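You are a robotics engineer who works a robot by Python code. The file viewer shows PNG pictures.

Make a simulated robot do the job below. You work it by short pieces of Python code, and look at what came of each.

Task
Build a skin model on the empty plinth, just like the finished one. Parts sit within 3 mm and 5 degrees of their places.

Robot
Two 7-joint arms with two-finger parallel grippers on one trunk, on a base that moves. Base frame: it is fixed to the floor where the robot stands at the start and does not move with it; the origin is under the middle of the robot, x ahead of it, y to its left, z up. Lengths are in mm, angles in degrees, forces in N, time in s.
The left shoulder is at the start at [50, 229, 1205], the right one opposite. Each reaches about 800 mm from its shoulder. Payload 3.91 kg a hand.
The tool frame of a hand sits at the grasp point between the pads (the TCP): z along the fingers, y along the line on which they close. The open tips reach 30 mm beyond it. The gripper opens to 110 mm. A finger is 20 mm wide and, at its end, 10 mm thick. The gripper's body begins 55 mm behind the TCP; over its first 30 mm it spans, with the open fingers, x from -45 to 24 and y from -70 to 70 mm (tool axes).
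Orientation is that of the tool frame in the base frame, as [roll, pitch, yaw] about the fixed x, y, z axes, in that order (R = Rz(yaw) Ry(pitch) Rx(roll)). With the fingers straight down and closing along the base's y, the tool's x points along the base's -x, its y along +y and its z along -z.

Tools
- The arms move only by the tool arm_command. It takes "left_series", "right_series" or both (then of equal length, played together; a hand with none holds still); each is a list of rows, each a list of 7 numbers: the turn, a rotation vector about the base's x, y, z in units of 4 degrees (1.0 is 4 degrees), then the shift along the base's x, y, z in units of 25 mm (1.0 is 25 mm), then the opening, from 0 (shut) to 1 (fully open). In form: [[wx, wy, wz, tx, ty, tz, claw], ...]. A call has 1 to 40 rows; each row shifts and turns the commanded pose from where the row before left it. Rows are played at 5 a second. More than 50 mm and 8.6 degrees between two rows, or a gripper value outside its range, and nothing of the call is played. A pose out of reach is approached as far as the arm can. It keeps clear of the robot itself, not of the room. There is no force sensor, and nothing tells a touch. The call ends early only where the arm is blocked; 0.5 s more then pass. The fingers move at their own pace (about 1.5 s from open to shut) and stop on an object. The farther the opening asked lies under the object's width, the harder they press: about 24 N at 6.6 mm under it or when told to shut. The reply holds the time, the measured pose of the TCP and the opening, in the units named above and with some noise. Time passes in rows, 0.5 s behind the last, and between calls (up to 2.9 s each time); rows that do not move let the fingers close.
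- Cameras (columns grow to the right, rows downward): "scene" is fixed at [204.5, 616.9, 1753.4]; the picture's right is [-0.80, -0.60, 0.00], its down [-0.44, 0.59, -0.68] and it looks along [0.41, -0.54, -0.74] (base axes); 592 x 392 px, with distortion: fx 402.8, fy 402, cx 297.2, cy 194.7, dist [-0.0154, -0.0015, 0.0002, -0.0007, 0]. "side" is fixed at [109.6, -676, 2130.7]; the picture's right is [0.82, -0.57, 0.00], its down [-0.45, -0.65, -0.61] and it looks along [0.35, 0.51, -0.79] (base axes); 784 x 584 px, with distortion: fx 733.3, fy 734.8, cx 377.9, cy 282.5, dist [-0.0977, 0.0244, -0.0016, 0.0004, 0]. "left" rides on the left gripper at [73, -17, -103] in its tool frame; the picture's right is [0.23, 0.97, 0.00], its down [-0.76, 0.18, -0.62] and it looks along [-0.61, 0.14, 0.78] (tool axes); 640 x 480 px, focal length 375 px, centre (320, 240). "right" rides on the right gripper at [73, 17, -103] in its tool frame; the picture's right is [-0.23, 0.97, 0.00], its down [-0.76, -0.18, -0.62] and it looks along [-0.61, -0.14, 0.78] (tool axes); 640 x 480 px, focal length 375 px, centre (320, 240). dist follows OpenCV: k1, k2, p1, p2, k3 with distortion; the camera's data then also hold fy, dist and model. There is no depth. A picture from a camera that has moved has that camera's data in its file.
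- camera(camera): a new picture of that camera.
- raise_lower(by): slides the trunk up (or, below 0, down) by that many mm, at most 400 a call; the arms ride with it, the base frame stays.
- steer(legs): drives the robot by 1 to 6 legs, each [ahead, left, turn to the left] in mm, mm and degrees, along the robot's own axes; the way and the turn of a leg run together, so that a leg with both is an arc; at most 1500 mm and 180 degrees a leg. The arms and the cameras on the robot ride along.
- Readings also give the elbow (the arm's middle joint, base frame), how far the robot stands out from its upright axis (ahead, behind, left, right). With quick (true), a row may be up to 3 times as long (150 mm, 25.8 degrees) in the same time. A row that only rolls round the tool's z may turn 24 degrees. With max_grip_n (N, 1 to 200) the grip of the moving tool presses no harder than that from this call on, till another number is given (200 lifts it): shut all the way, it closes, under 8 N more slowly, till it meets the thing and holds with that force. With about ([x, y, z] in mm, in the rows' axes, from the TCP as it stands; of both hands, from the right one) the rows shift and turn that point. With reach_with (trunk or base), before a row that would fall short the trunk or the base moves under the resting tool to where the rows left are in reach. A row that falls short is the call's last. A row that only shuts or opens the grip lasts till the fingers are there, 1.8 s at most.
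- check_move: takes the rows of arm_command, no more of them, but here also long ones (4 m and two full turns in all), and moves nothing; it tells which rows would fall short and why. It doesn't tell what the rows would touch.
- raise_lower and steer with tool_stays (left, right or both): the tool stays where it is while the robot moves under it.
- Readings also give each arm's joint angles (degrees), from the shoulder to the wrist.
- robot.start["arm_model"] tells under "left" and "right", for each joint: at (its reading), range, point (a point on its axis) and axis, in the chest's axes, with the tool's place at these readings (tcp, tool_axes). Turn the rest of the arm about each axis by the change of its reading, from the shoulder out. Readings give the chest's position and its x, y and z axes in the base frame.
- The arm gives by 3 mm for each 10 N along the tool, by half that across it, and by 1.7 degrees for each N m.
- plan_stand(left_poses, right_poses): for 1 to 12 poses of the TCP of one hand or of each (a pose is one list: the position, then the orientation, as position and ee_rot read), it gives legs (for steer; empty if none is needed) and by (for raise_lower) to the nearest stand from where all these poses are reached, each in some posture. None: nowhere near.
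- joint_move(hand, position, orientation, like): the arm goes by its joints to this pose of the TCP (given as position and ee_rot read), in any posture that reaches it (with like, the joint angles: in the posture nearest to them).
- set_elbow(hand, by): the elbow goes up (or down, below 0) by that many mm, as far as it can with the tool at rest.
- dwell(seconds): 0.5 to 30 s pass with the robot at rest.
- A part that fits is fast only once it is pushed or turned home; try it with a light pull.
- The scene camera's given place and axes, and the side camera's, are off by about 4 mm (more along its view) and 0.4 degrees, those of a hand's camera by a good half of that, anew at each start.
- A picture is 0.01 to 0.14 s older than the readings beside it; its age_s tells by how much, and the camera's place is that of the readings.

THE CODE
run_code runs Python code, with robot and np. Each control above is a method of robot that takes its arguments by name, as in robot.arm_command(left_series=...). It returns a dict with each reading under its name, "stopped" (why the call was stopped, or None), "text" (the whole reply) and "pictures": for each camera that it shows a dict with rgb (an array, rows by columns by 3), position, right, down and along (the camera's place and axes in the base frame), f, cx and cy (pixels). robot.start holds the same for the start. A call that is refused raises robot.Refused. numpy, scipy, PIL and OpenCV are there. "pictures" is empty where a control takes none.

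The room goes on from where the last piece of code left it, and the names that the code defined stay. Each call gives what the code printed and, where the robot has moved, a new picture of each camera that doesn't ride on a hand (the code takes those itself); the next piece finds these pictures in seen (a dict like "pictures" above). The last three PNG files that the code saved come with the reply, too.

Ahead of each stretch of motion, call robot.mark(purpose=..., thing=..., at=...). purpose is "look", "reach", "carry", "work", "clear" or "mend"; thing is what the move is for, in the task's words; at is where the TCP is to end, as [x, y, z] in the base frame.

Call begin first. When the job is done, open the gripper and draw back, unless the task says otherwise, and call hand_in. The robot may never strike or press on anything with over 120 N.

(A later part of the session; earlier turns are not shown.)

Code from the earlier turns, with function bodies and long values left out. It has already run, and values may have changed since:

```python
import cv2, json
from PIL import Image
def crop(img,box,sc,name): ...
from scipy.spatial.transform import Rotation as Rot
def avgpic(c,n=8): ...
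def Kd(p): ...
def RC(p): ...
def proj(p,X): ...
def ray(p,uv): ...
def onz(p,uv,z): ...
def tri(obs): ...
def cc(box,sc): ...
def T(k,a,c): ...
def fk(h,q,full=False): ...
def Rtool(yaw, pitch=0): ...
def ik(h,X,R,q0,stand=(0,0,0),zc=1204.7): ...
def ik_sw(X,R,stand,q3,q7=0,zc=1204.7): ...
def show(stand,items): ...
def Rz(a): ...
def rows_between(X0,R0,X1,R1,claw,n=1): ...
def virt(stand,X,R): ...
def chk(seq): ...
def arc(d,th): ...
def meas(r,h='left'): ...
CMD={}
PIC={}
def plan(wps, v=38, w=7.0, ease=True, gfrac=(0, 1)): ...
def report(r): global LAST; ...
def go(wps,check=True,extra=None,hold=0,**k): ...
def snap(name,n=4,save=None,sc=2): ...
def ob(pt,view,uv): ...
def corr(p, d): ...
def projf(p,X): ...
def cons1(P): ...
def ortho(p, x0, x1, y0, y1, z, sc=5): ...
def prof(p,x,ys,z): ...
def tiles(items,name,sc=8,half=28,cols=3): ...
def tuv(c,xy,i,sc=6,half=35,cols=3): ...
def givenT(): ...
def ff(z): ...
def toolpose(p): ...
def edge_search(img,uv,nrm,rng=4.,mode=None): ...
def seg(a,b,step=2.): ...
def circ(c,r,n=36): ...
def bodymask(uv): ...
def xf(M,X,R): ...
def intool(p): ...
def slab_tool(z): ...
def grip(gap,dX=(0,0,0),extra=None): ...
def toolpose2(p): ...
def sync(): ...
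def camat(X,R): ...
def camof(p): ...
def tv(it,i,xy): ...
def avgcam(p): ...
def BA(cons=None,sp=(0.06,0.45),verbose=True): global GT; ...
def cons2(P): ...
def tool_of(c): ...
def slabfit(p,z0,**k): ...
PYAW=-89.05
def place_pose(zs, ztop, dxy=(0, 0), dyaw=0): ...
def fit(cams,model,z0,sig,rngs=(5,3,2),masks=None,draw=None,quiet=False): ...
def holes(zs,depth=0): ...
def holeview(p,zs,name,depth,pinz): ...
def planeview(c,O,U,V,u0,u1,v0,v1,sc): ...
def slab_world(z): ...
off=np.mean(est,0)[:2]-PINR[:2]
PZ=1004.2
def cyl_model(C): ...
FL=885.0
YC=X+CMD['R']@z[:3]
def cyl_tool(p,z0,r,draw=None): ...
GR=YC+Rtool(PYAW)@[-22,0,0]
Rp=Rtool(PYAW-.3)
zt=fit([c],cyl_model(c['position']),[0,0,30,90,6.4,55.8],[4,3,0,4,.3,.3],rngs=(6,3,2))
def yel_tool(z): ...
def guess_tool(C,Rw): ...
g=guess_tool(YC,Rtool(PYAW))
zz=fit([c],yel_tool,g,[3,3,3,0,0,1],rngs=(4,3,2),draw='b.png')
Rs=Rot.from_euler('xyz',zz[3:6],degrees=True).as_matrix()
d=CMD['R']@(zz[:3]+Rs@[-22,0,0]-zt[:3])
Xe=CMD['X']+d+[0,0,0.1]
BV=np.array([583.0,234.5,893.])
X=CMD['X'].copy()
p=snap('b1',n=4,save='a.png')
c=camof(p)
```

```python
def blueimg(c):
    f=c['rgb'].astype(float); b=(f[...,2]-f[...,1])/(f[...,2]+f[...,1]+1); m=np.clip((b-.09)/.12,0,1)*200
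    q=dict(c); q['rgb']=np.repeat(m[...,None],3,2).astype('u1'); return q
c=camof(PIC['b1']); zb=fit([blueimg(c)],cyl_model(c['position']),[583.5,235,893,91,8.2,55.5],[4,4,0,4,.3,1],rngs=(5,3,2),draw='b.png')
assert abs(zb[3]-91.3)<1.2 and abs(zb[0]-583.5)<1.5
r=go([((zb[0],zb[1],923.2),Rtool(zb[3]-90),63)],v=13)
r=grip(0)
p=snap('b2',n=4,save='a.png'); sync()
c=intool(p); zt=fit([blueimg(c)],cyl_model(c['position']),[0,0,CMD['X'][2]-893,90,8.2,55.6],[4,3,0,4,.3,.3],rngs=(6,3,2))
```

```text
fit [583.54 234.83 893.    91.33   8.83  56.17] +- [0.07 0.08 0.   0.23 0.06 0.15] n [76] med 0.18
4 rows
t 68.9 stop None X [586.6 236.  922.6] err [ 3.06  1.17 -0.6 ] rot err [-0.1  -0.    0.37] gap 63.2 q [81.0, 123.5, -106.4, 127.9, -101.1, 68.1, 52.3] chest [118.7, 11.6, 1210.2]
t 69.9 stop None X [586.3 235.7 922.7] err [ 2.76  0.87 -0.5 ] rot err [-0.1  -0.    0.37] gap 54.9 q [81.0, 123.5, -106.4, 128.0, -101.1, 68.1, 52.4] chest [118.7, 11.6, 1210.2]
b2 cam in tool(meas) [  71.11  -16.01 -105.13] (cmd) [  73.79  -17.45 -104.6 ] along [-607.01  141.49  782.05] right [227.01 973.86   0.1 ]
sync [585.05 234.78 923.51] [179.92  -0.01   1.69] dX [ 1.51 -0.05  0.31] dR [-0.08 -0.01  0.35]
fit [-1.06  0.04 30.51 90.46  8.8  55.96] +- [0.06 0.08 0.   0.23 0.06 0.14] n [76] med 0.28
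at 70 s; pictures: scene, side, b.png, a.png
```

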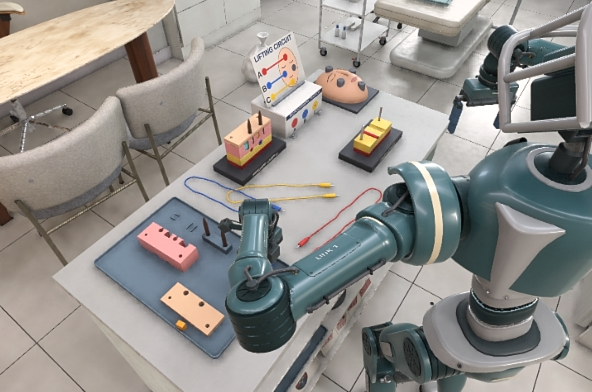

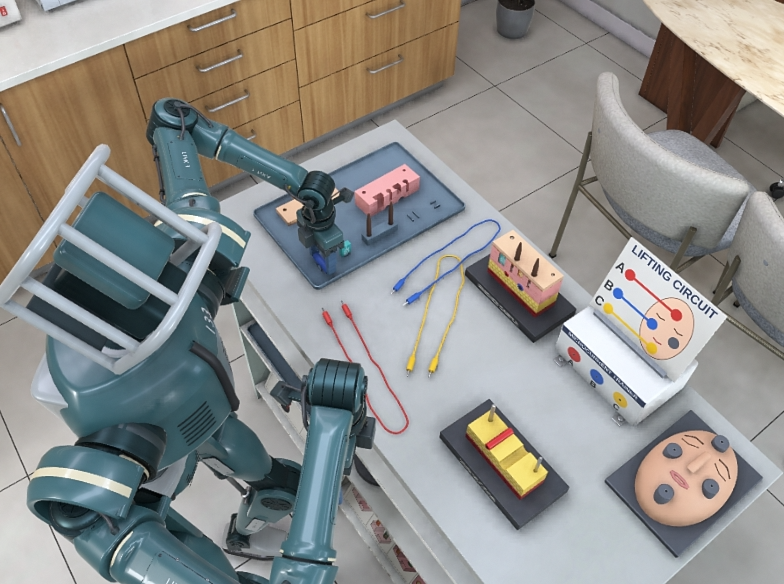

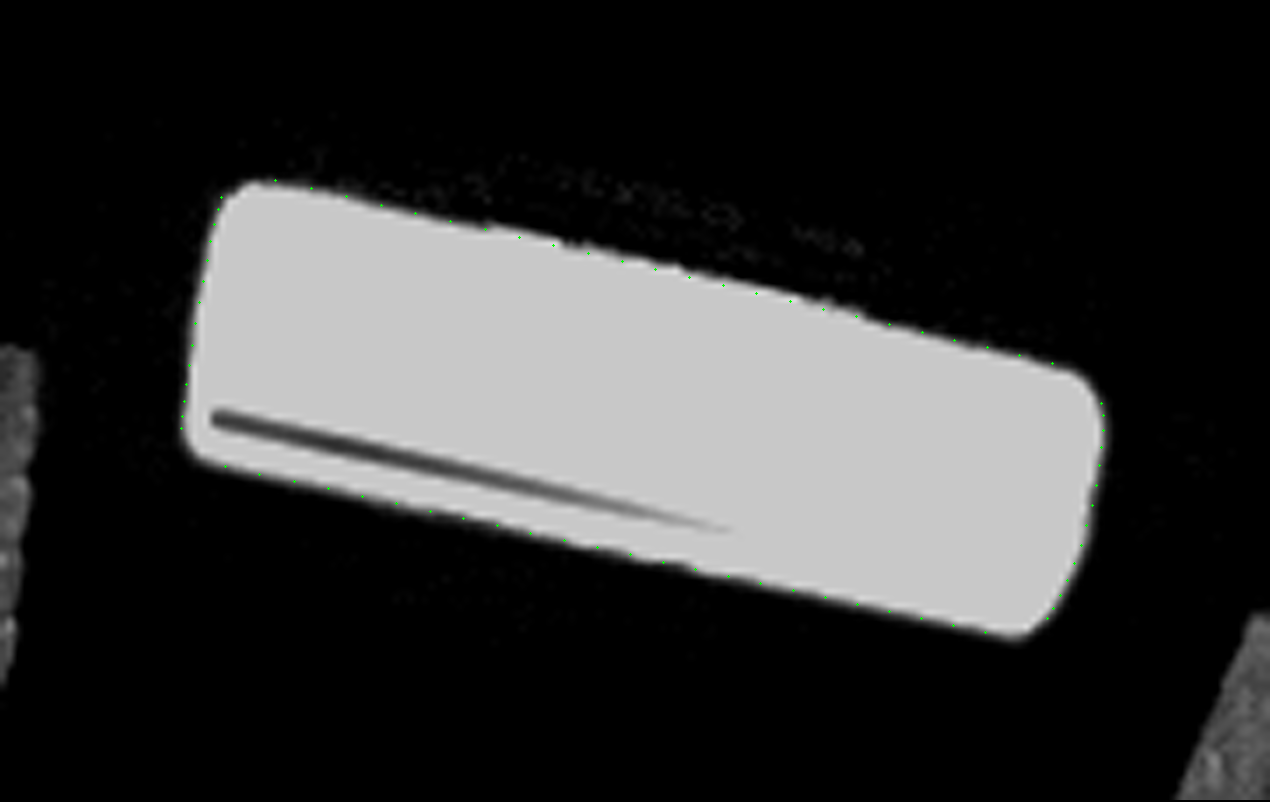

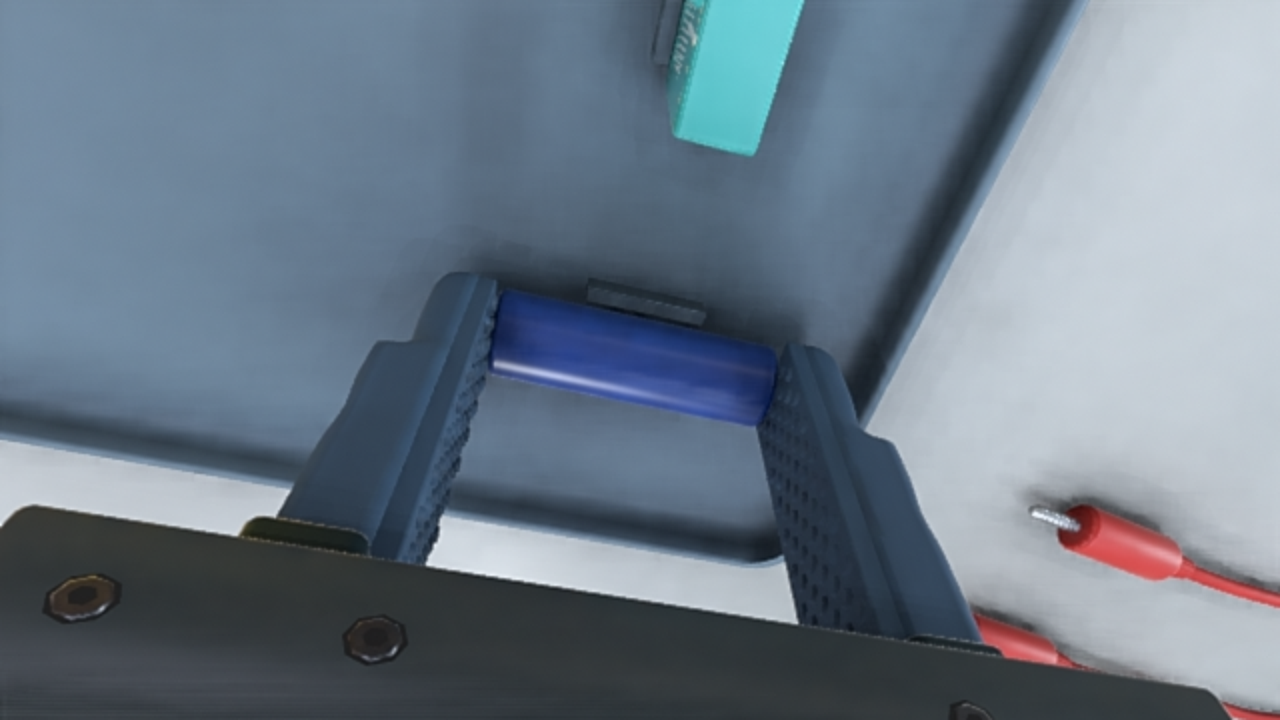

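```python
GB=YC+Rtool(PYAW)@[20+1,0,0]; print(GB)
robot.mark(purpose='carry',thing='blue vessel (vein) of the skin model',at=[float(GB[0]),float(GB[1]),981])
X=CMD['X'].copy(); Rp=Rtool(PYAW-.3)
r=go([(X+[0,0,50],None,0),((590,150,1035),Rtool(-12),0),((606,-290,1064),Rp,0),(GB+[0,6,92],Rp,0),(GB+[0,0,47],Rp,0)],v=40)
p=snap('b3',n=4,save='a.png'); sync()
c=intool(p); zt=fit([blueimg(c)],cyl_model(c['position']),zt,[4,3,0,4,.3,.3],rngs=(6,3,2))
g=guess_tool(YC,Rtool(PYAW)); print(g)
def msk(j,uv,M):
    f=blueimg(c)['rgb'][...,0]; f=cv2.dilate(f,np.ones((9,9),'u1')); return f[np.clip(uv[:,1].astype(int),0,479),np.clip(uv[:,0].astype(int),0,639)]<150
zz=fit([c],yel_tool,g,[3,3,3,0,0,1],rngs=(4,3,2),draw='b.png',masks=msk)
```

```text
[ 607.74 -368.1   950.55]
20 rows
t 74.4 stop None X [ 608.1 -367.3  998. ] err [0.36 0.8  0.45] rot err [ 0.   -0.4  -0.35] gap 54.9 q [85.1, 5.0, -83.9, 41.4, -97.8, 90.0, -8.8] chest [118.2, 11.1, 1214.6]
b3 cam in tool(meas) [  72.59  -16.94 -102.98] (cmd) [  71.89  -16.14 -103.55] along [-606.53  143.19  782.02] right [228.41 973.53  -1.1 ]
sync [ 607.57 -366.79  997.74] [-179.62   -0.01  -89.67] dX [-0.18  1.31  0.19] dR [-0.01 -0.39 -0.32]
fit [-1.12  0.02 30.51 90.39  8.24 56.34] +- [0.06 0.08 0.   0.21 0.05 0.14] n [76] med 0.16
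[-19.69   0.38  47.18  -0.38  -0.02  -0.62]
fit [-20.51   0.09  46.22  -0.38  -0.02  -0.45] +- [0.06 0.05 0.13 0.   0.   0.05] n [183] med 0.16
at 74 s; pictures: scene, side, a.png, b.png
```

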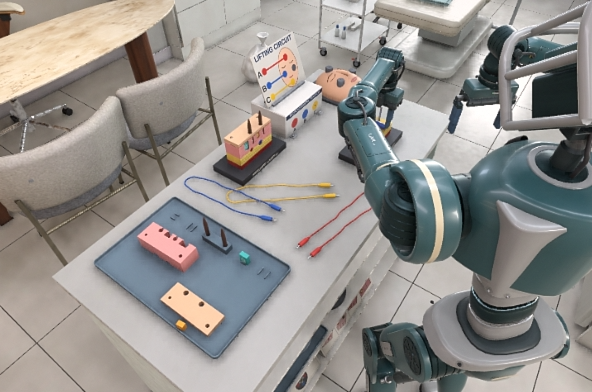

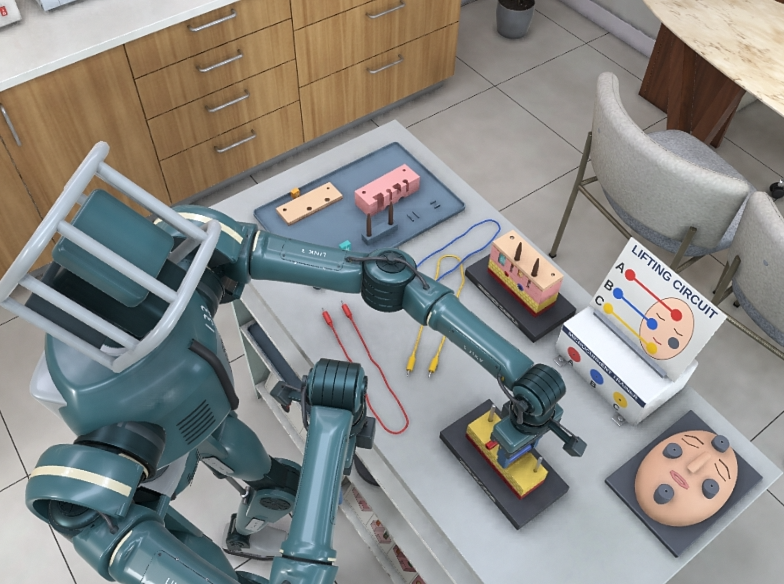

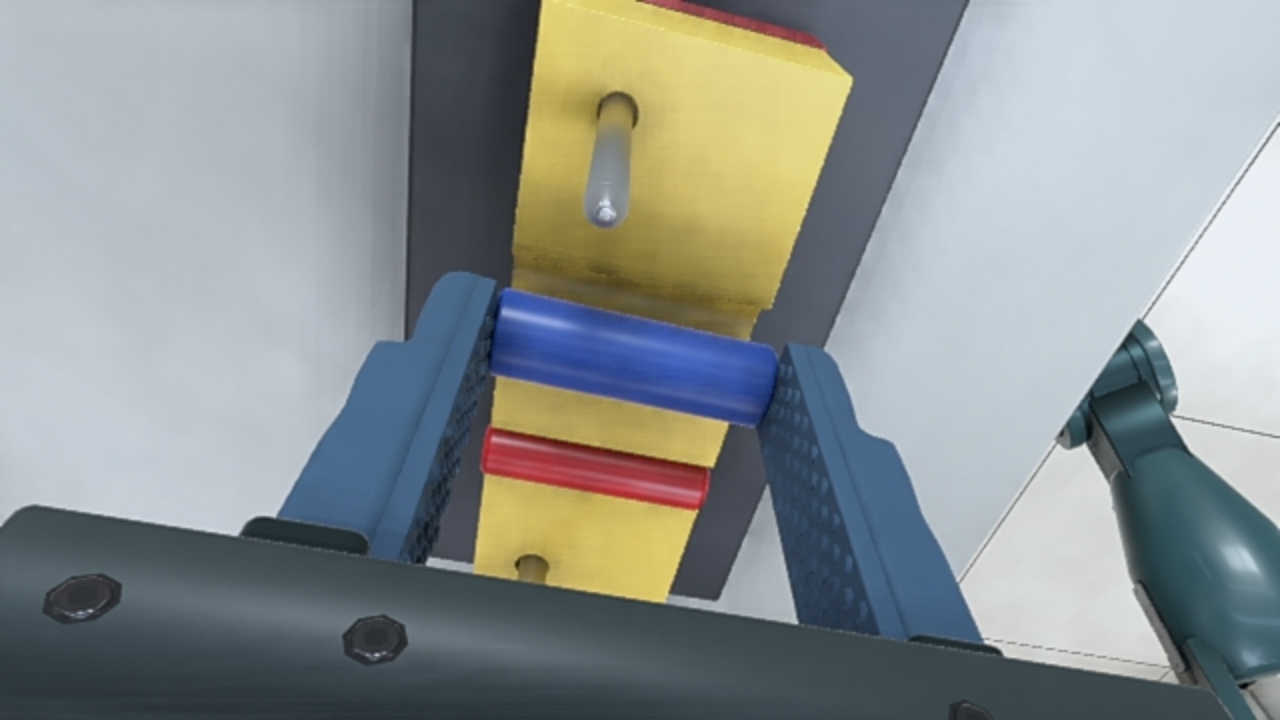

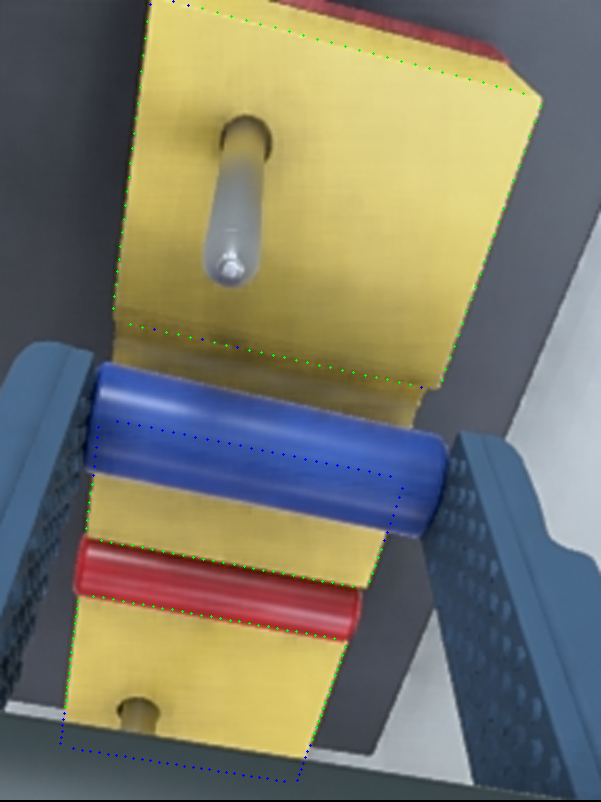

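```python
Rs=Rot.from_euler('xyz',zz[3:6],degrees=True).as_matrix()
d=CMD['R']@(zz[:3]+Rs@[20,0,0]-zt[:3]*[1,0,1]-[0,-.15,0]); print(d)
Xe=CMD['X']+d+[-0.3,0,-0.3]
r=go([(Xe+[0,0,7],None,0),(Xe,None,0)],v=6)
p=snap('b4',n=3,save='a.png'); c=intool(p); sync()
zt2=fit([blueimg(c)],cyl_model(c['position']),zt,[4,3,0,4,.3,.3],rngs=(6,3,2)); zz2=fit([c],yel_tool,guess_tool(YC,Rtool(PYAW)),[3,3,3,0,0,1],rngs=(4,3,2),masks=msk)
```

```text
[  0.02  -0.61 -15.71]
5 rows
t 75.6 stop None X [ 608.6 -368.2  982.2] err [ 1.31 -0.8   0.48] rot err [ 0.01 -0.02 -0.03] gap 54.9 q [83.7, 4.5, -84.4, 40.4, -98.3, 88.5, -9.1] chest [118.3, 11.2, 1214.6]
b4 cam in tool(meas) [  74.19  -16.93 -102.58] (cmd) [  75.03  -18.17 -103.04] along [-605.83  143.    782.62] right [229.01 973.43  -0.5 ]
sync [ 608.08 -368.53  981.7 ] [-179.59   -0.04  -89.65] dX [ 0.79 -1.14 -0.02] dR [-0.02 -0.02  0.02]
fit [-1.2  -0.02 30.51 90.3   8.2  56.52] +- [0.05 0.08 0.   0.2  0.05 0.14] n [76] med 0.13
fit [-20.98  -0.38  30.52  -0.41  -0.04  -0.26] +- [0.05 0.05 0.12 0.   0.   0.06] n [159] med 0.15
at 76 s; pictures: scene, side, a.png
```

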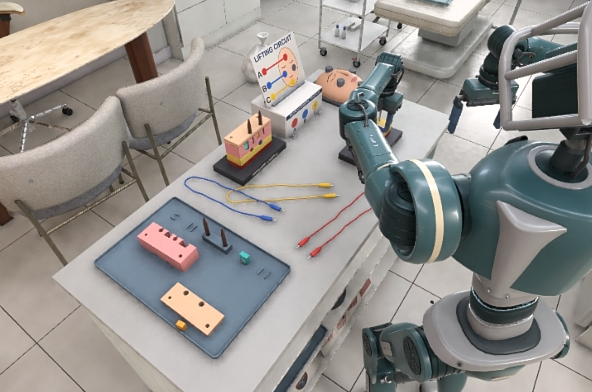

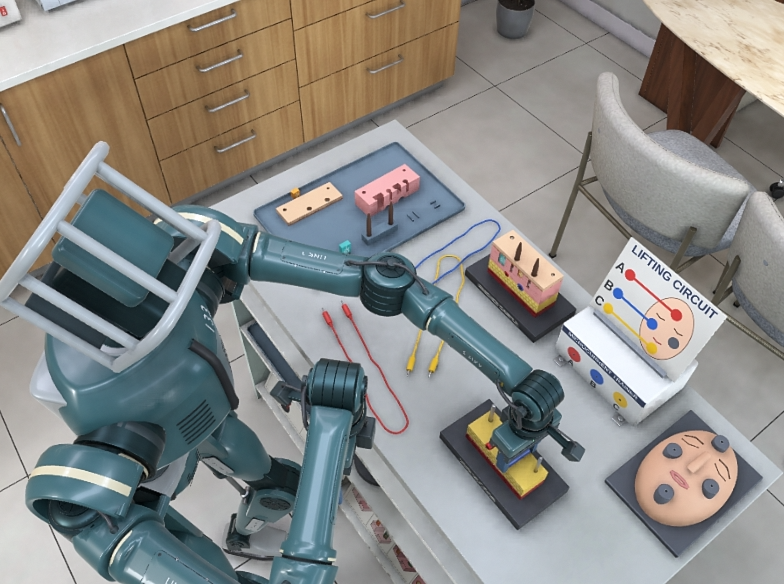

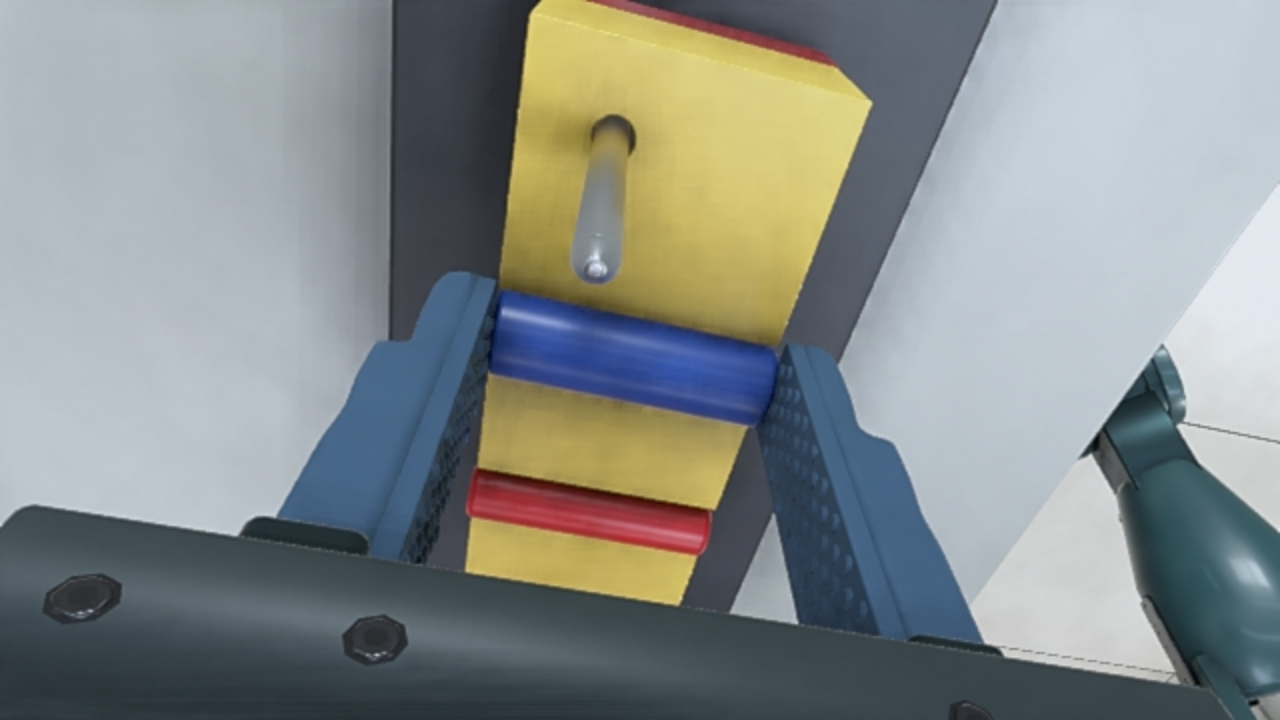

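```python
X=CMD['X'].copy()
robot.mark(purpose='clear',thing='blue vessel (vein) of the skin model',at=[608,-360,1050])
r=grip(68)
p=snap('b5',n=3); c=intool(p); zt2=fit([blueimg(c)],cyl_model(c['position']),zt,[4,3,0,4,.3,.3],rngs=(6,3,2))
PK=np.array([820.8,327.9,926.7]); Rk=Rtool(3.43); PG=PK+Rk@[2.2,0,0]
robot.mark(purpose='reach',thing='pink dermis layer of the skin model',at=[float(PG[0]),float(PG[1]),931])
r=go([((X[0],X[1],1040),None,68),((X[0]+8,X[1]+60,1064),Rtool(-85),68),((780,240,1050),Rtool(-4),70),(PG+[-4,-6,85],Rk,68),(PG+[0,0,46],Rk,68)],v=40)
p=snap('k1',n=4,save='a.png'); sync()
zk=fit([camof(p)],slab_world,[*PK,3.43,3.75,4.6,0],[4,4,3,2,0,0,0],rngs=(6,3,2),draw='b.png')
```

```text
t 76.2 stop None X [ 608.5 -368.3  982. ] err [0.42 0.23 0.3 ] rot err [ 0.04  0.01 -0.05] gap 68.1 q [83.7, 4.5, -84.4, 40.4, -98.3, 88.5, -9.1] chest [118.3, 11.1, 1214.5]
b5 cam in tool(meas) [  74.19  -17.03 -102.58] (cmd) [  74.03  -17.4  -102.83] along [-606.13  143.09  782.42] right [229.01 973.43  -0.7 ]
fit [-1.02 -0.38 30.51 90.21  7.89 56.42] +- [0.05 0.07 0.   0.2  0.05 0.12] n [76] med 0.1
23 rows
t 81.3 stop None X [824.3 328.4 973.2] err [1.3  0.37 0.5 ] rot err [-0.1  -0.01 -0.03] gap 68.1 q [72.0, 95.2, -83.4, 61.5, -82.9, 80.8, 14.0] chest [118.4, 11.5, 1203.3]
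k1 cam in tool(meas) [  71.27  -17.42 -103.33] (cmd) [  72.6   -17.86 -103.8 ] along [-606.56  143.52  782.05] right [228.36 973.56  -1.5 ]
sync [823.15 328.02 973.11] [179.87  -0.02   3.43] dX [ 0.16 -0.01  0.41] dR [-0.13 -0.02 -0.  ]
fit [822.4  328.45 927.03   3.51   3.75   4.6    0.  ] +- [0.09 0.03 0.12 0.04 0.   0.   0.  ] n [192] med 0.12
at 81 s; pictures: scene, side, a.png, b.png
```

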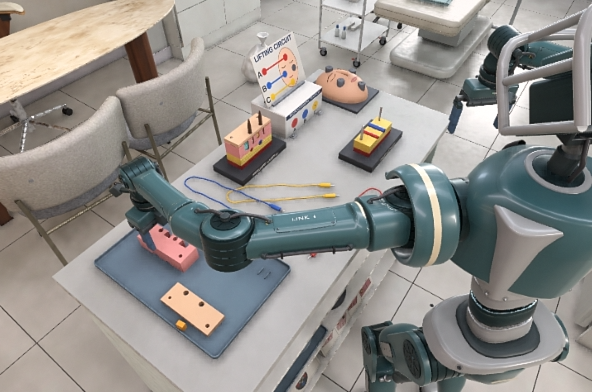

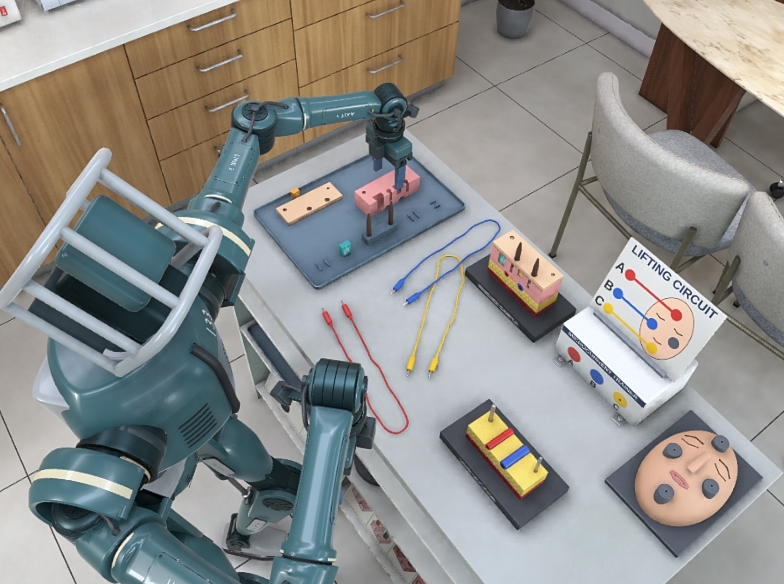

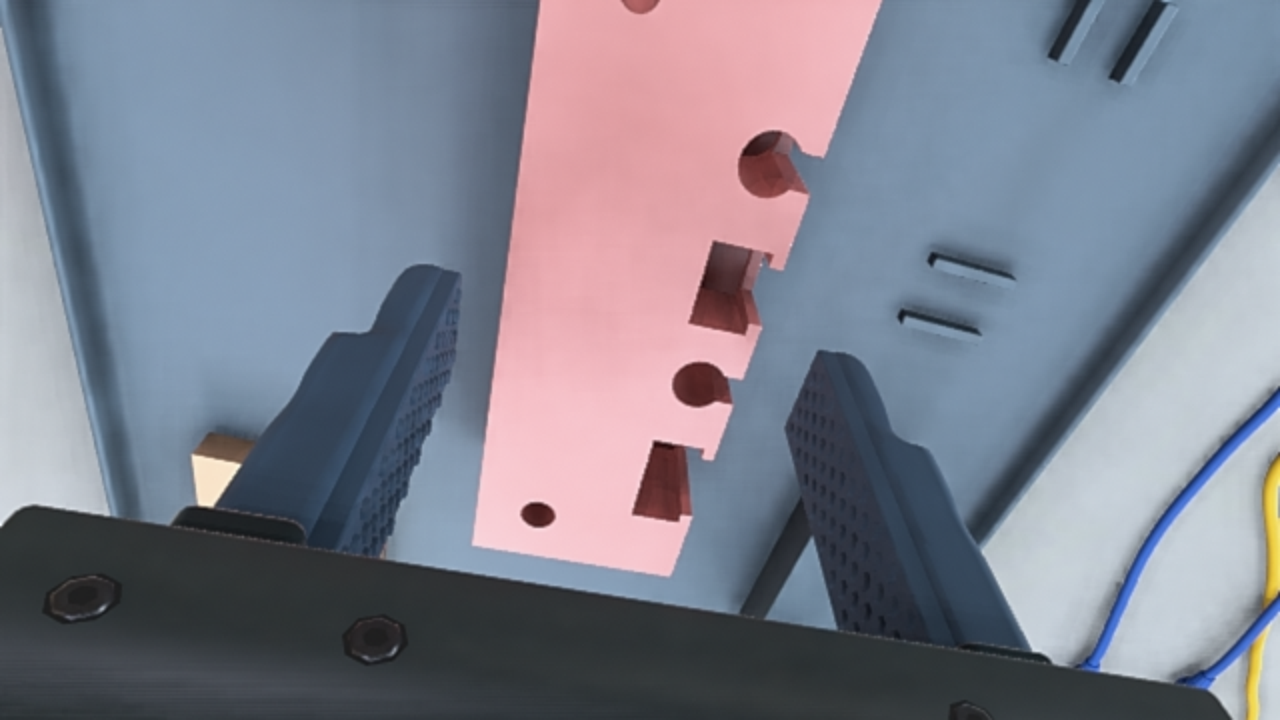

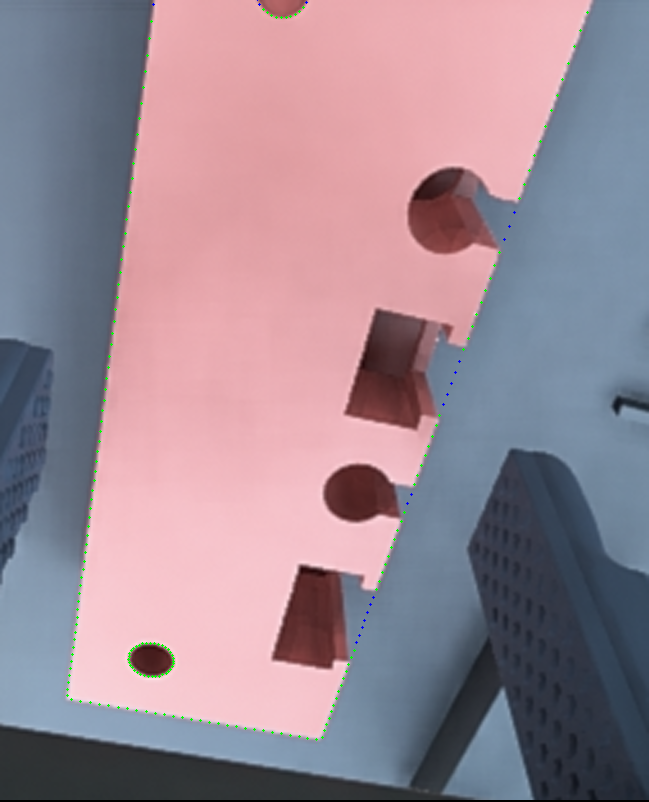

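```python
PG=zk[:3]+Rtool(zk[3])@[2.5,0,0]
r=go([((PG[0],PG[1],PG[2]+5),Rtool(zk[3]+.2),65)],v=15)
r=grip(0)
p=snap('k2',n=4,save='a.png'); ZK=slabfit(p,[-2.5,0,5,0,0,0,3.75,4.6,12]); sync()
def slabview(c,C,Rs,name,sc=9,dz=0):
    im=planeview(c,C+Rs@[0,0,dz],Rs[:,0],-Rs[:,1],-78,78,-32,32,sc)
    for u in range(-70,71,10): cv2.line(im,((u+78)*sc,64*sc-12),((u+78)*sc,64*sc),(255,255,0),1)
    return im
ims=[slabview(camof(PIC['k1']),zk[:3],Rtool(zk[3]),''),slabview(intool(p),ZK[:3],Rot.from_euler('xyz',ZK[3:6],degrees=True).as_matrix(),'')]
Image.fromarray(np.vstack(ims)).save('b.png')
```

```text
5 rows
t 82.7 stop None X [824.8 329.6 931.1] err [-0.1   0.99 -0.93] rot err [-0.31  0.08  0.39] gap 65.5 q [67.8, 92.9, -87.9, 59.0, -78.1, 73.5, 13.1] chest [118.4, 11.5, 1203.3]
t 83.8 stop None X [824.7 329.7 931.1] err [-0.2   1.09 -0.93] rot err [-0.31  0.08  0.39] gap 55.8 q [67.8, 93.0, -87.9, 59.1, -78.1, 73.5, 13.1] chest [118.4, 11.5, 1203.3]
k2 cam in tool(meas) [  73.03  -15.17 -102.71] (cmd) [  72.97  -17.31 -101.57] along [-606.55  140.71  782.51] right [225.11 974.31  -0.79]
fit [-1.88 -0.18  4.71  0.    0.12  0.44  3.61  4.6  12.  ] +- [0.06 0.04 0.15 0.   0.2  0.05 0.04 1.   0.  ] n [123] med 0.1
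sync [824.5  328.41 930.68] [179.7    0.07   4.03] dX [-0.4  -0.19 -1.35] dR [-0.31  0.05  0.32]
at 84 s; pictures: scene, side, a.png, b.png
```

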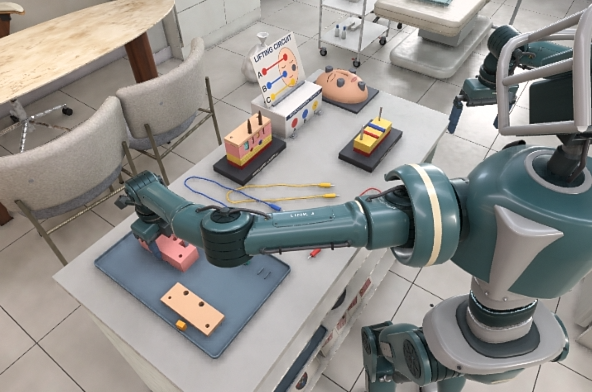

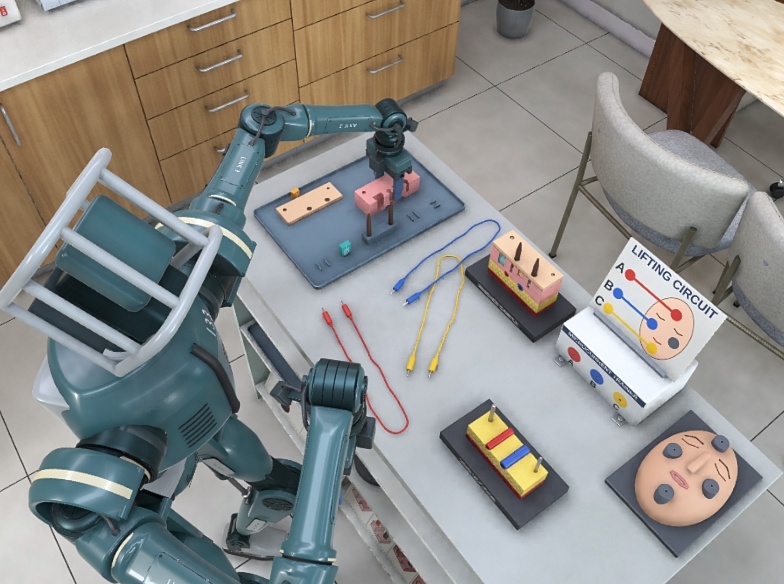

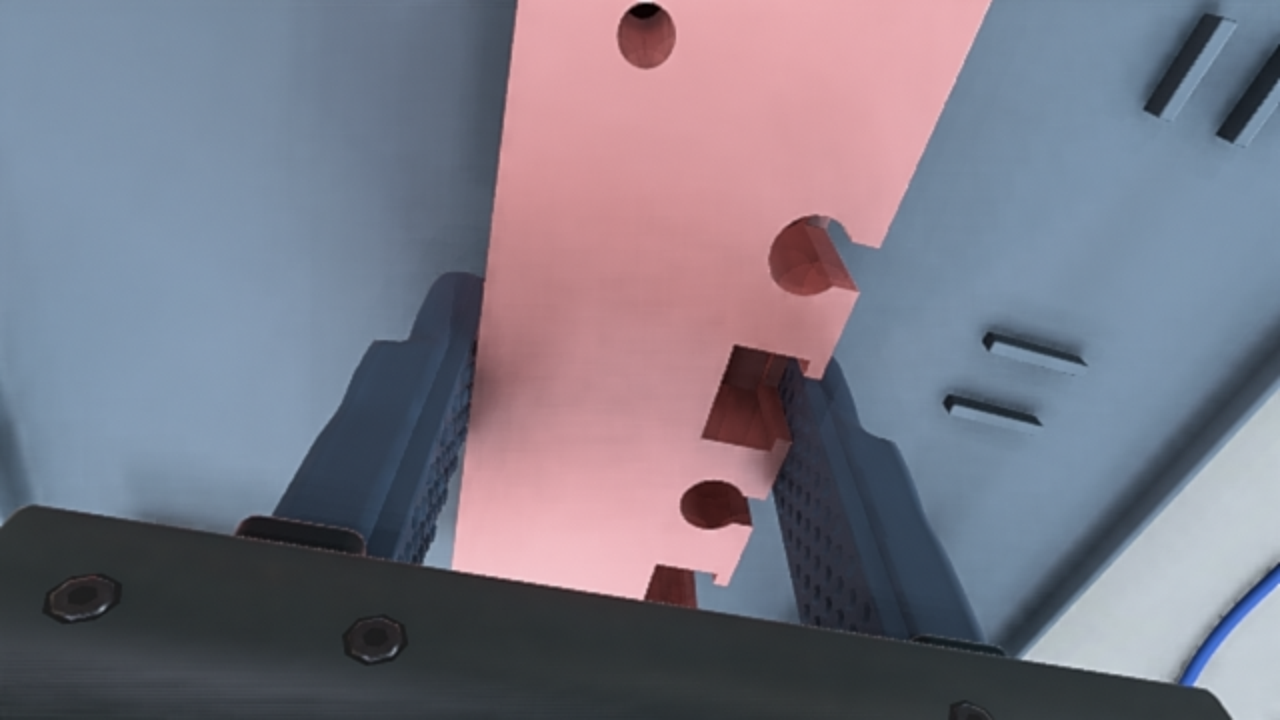

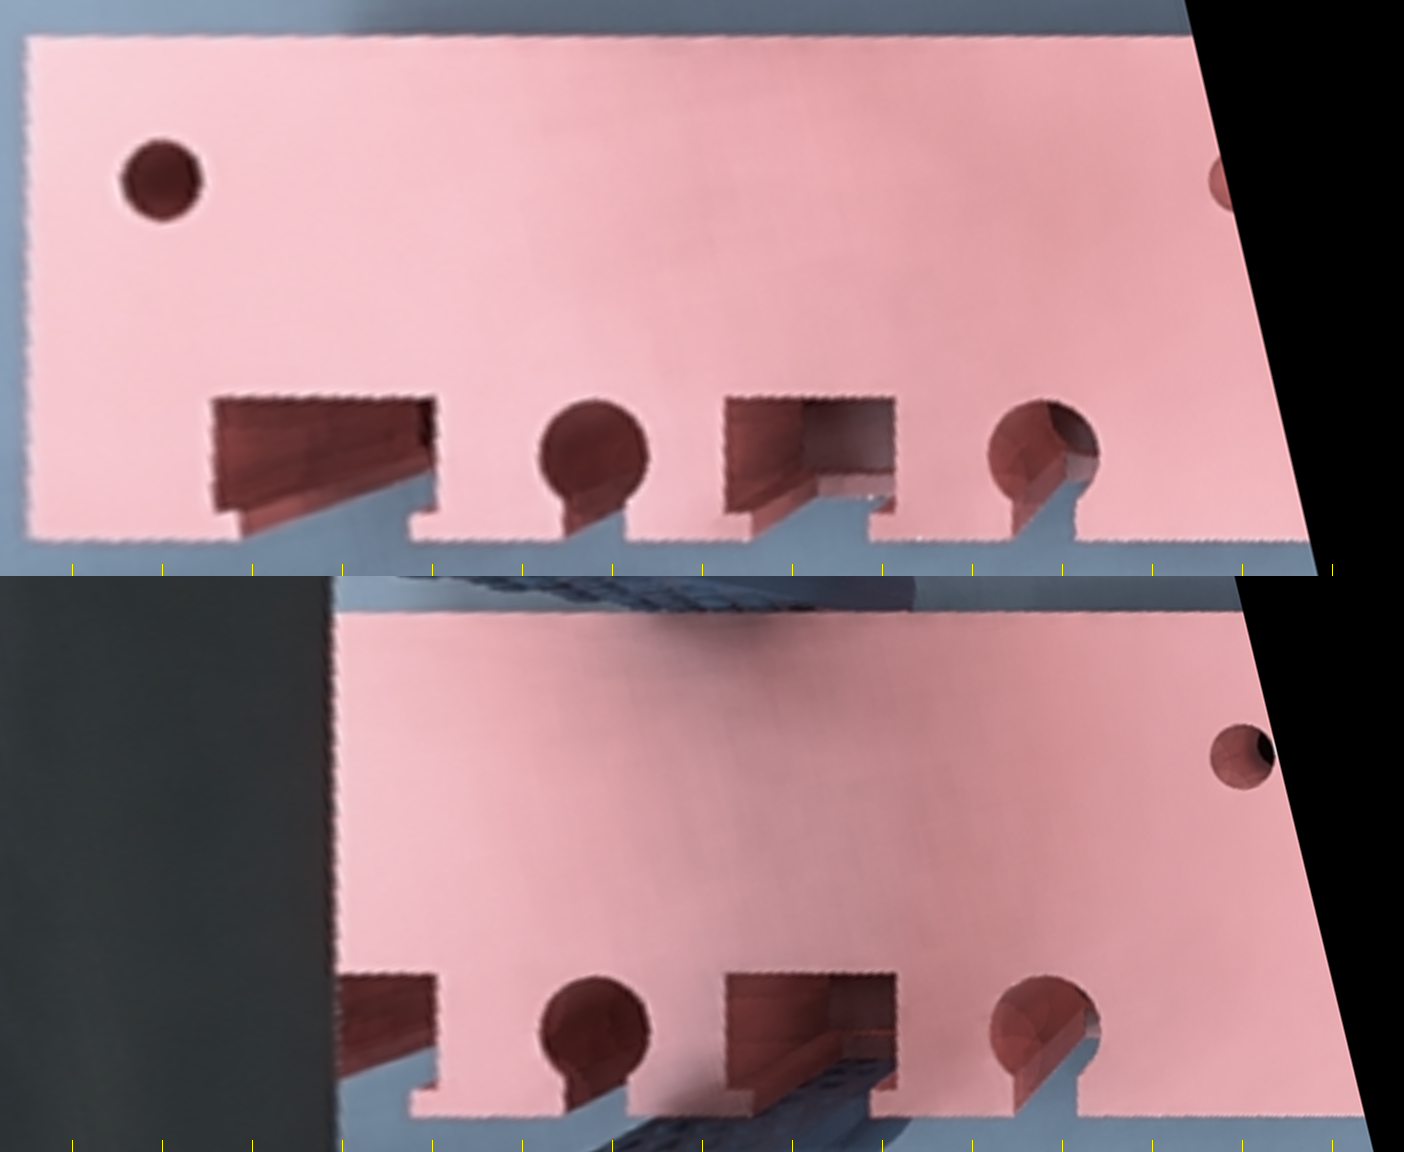

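```python
ZK0=ZK.copy(); ZK0[5]=-0.1
Xt,Rt=place_pose(ZK0,PZ+42+6,dxy=off); print(Xt)
robot.mark(purpose='carry',thing='pink dermis layer of the skin model',at=[float(Xt[0]),float(Xt[1]),997])
X=CMD['X']
r=go([(X+[0,0,55],None,0),((795,290,1062),Rtool(0),0),((675,-30,1085),Rtool(-48),0),(Xt+[3,25,14],Rt,0),(Xt,Rt,0)],v=36)
p=snap('k3',n=6); sync(); ZK=slabfit(p,ZK); HV=holeview(p,ZK,'a.png',42,48)
Xt,Rt=place_pose(ZK,PZ+42+6,dxy=off); print(Xt-CMD['X'],Rot.from_matrix(Rt@CMD['R'].T).as_rotvec(degrees=True))
Image.fromarray(p['rgb'][:360]).resize((1280,720),Image.BICUBIC).save('b.png')
```

```text
[ 607.36 -348.54 1056.91]
25 rows
t 89.4 stop None X [ 607.7 -348.  1058. ] err [0.34 0.54 1.09] rot err [ 0.19 -0.2  -0.25] gap 55.8 q [89.7, 9.9, -79.6, 49.9, -97.1, 98.0, -5.2] chest [119.5, 11.2, 1207.1]
k3 cam in tool(meas) [  74.44  -16.67 -102.53] (cmd) [  74.3   -16.33 -103.44] along [-606.32  143.95  782.09] right [227.32 973.83  -3.09]
sync [ 606.98 -348.43 1057.51] [-179.87    0.27  -89.41] dX [-0.38  0.11  0.6 ] dR [ 0.16 -0.13 -0.26]
fit [-1.75 -0.21  4.73  0.    0.16  0.44  3.61  4.6  12.  ] +- [0.06 0.04 0.15 0.   0.2  0.05 0.04 1.   0.  ] n [126] med 0.1
[ 0.36  0.02 -0.58] [-0.11  0.13  0.79]
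at 89 s; pictures: scene, side, a.png, b.png
```

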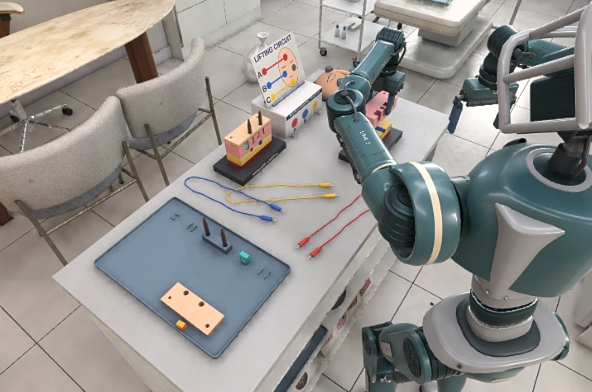

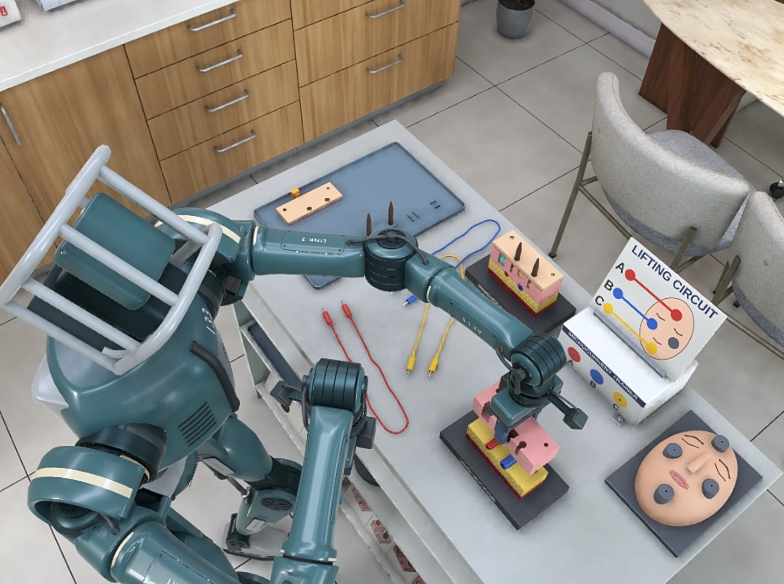

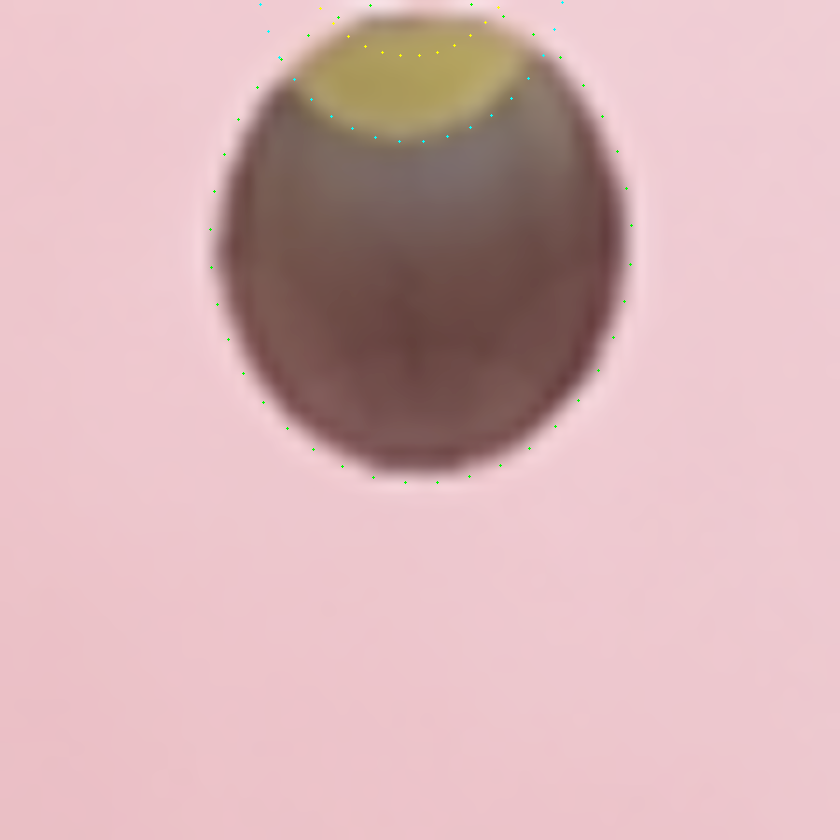

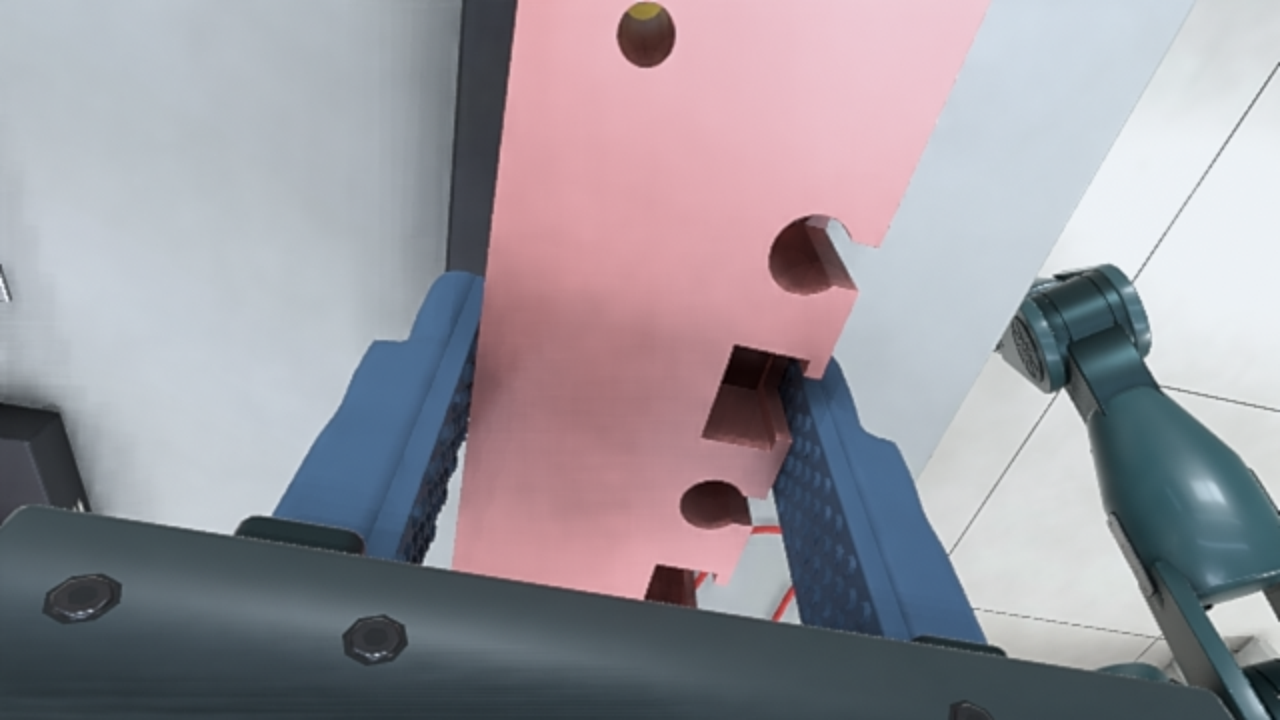

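```python
Xt,Rt=place_pose(ZK,PZ+42+2.2,dxy=off)
r=go([(Xt,Rt,0)],v=2.5,w=.6)
p=snap('k4',n=8); sync(); ZK=slabfit(p,ZK); HV=holeview(p,ZK,'a.png',42,44.2)
Xt,Rt=place_pose(ZK,PZ+42+2.2,dxy=off); print(Xt-CMD['X'],Rot.from_matrix(Rt@CMD['R'].T).as_rotvec(degrees=True))
def plinth_edge(p):
    c=camof(p)
    def m(z):
        a=np.radians(z[1]); d=np.array([np.cos(a),np.sin(a),0]); o=np.array([z[0],-346,908.]); return seg(o+d*5,o+d*45,1)
    return fit([c],m,[666,-89],[3,1],rngs=(5,3,2))
for nm in('c10','y4','y5','y6','k3','k4'): plinth_edge(PIC[nm])
```

```text
4 rows
t 90.6 stop None X [ 608.5 -348.8 1054.8] err [ 1.15 -0.39  1.67] rot err [ 0.14 -0.09  0.41] gap 55.8 q [89.4, 9.7, -79.7, 49.5, -97.2, 97.6, -4.3] chest [119.5, 11.1, 1207.1]
k4 cam in tool(meas) [  73.67  -18.06 -101.46] (cmd) [  74.19  -19.56 -102.99] along [-606.97  140.04  782.25] right [224.71 974.44  -0.08]
sync [ 608.72 -348.79 1053.76] [-179.89    0.28  -88.28] dX [ 1.38 -0.37  0.63] dR [ 0.12 -0.11  0.33]
fit [-1.76 -0.21  4.73  0.    0.18  0.44  3.6   4.6  12.  ] +- [0.06 0.04 0.15 0.   0.2  0.05 0.04 1.   0.  ] n [126] med 0.11
[-1.38  0.37 -0.63] [-0.11  0.11 -0.33]
Traceback (most recent call last):
  File "code55", line 11, in <module>
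    for nm in('c10','y4','y5','y6','k3','k4'): plinth_edge(PIC[nm])
                                               ~~~~~~~~~~~^^^^^^^^^
  File "code55", line 10, in plinth_edge
    return fit([c],m,[666,-89],[3,1],rngs=(5,3,2))
  File "code32", line 17, in fit
    s=least_squares(f,z[fr]); z=full(s.x)
  File "code32", line 14, in f
    q=full(w); M=model(q); r=np.concatenate([((projf(c,M[ok,:3])-e)*n).sum(1)/.4 for c,(e,n,ok) in zip(cams,D)])
                                                       ~^^^^^^^
IndexError: boolean index did not match indexed array along axis 0; size of axis is 39 but size of corresponding boolean axis is 40
at 91 s; pictures: scene, side, a.png
```

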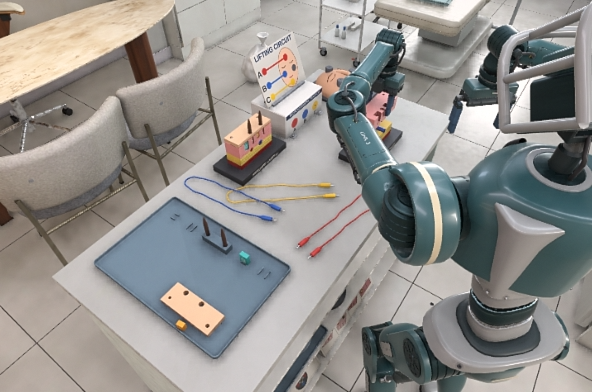

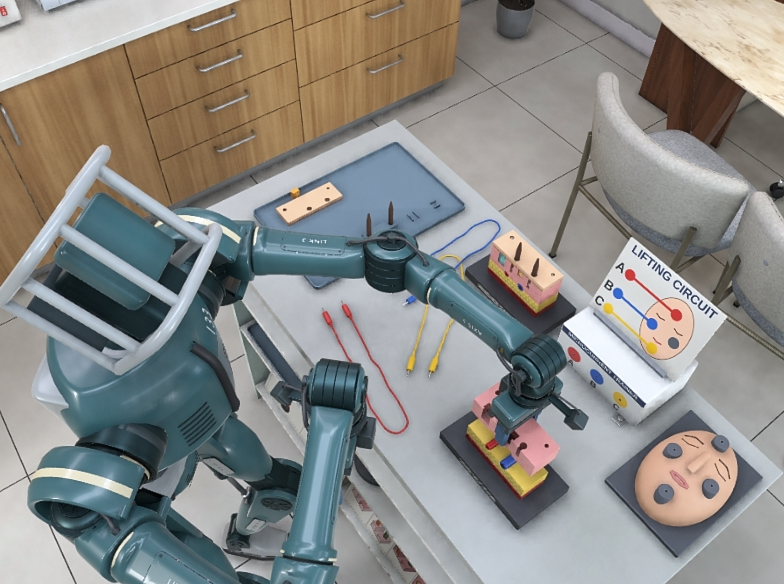

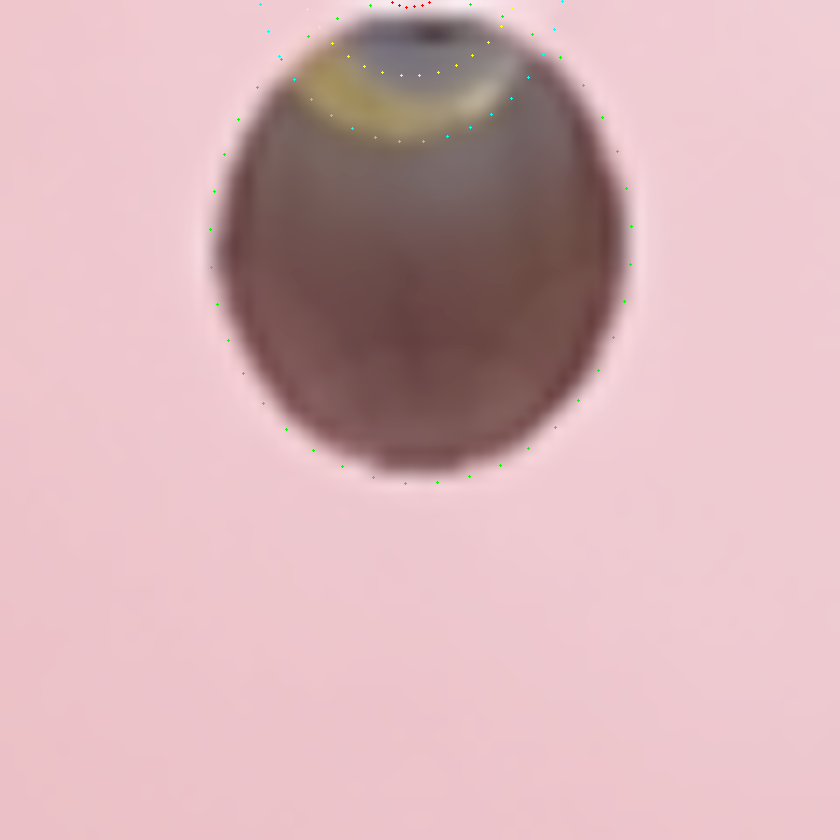

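```python
X=CMD['X']; R=Rz(-.15)@CMD['R']
r=go([(X+[-.25,.35,-2],R,0),(X+[-.25,.35,-22],R,0)],v=5)
p=snap('k5',n=4); z=slabfit(p,ZK); sync(); HV=holeview(p,z,'a.png',42,23)
```

```text
7 rows
t 92.2 stop None X [ 607.7 -348.  1031.4] err [-0.77  0.44 -0.36] rot err [-0.38 -0.09 -0.27] gap 55.8 q [87.3, 10.6, -80.4, 51.3, -98.0, 95.3, -3.9] chest [119.5, 11.0, 1207.1]
k5 cam in tool(meas) [  72.46  -16.13 -104.42] (cmd) [  71.38  -14.87 -104.56] along [-607.99  142.2   781.05] right [228.06 973.73   0.2 ]
fit [-1.77 -0.2   4.73  0.    0.16  0.43  3.6   4.6  12.  ] +- [0.06 0.04 0.14 0.   0.2  0.05 0.04 1.   0.  ] n [128] med 0.11
sync [ 606.81 -347.35 1031.91] [-179.79   -0.06  -88.68] dX [-1.66  1.09  0.15] dR [-0.34 -0.11 -0.25]
at 92 s; pictures: scene, side, a.png
```

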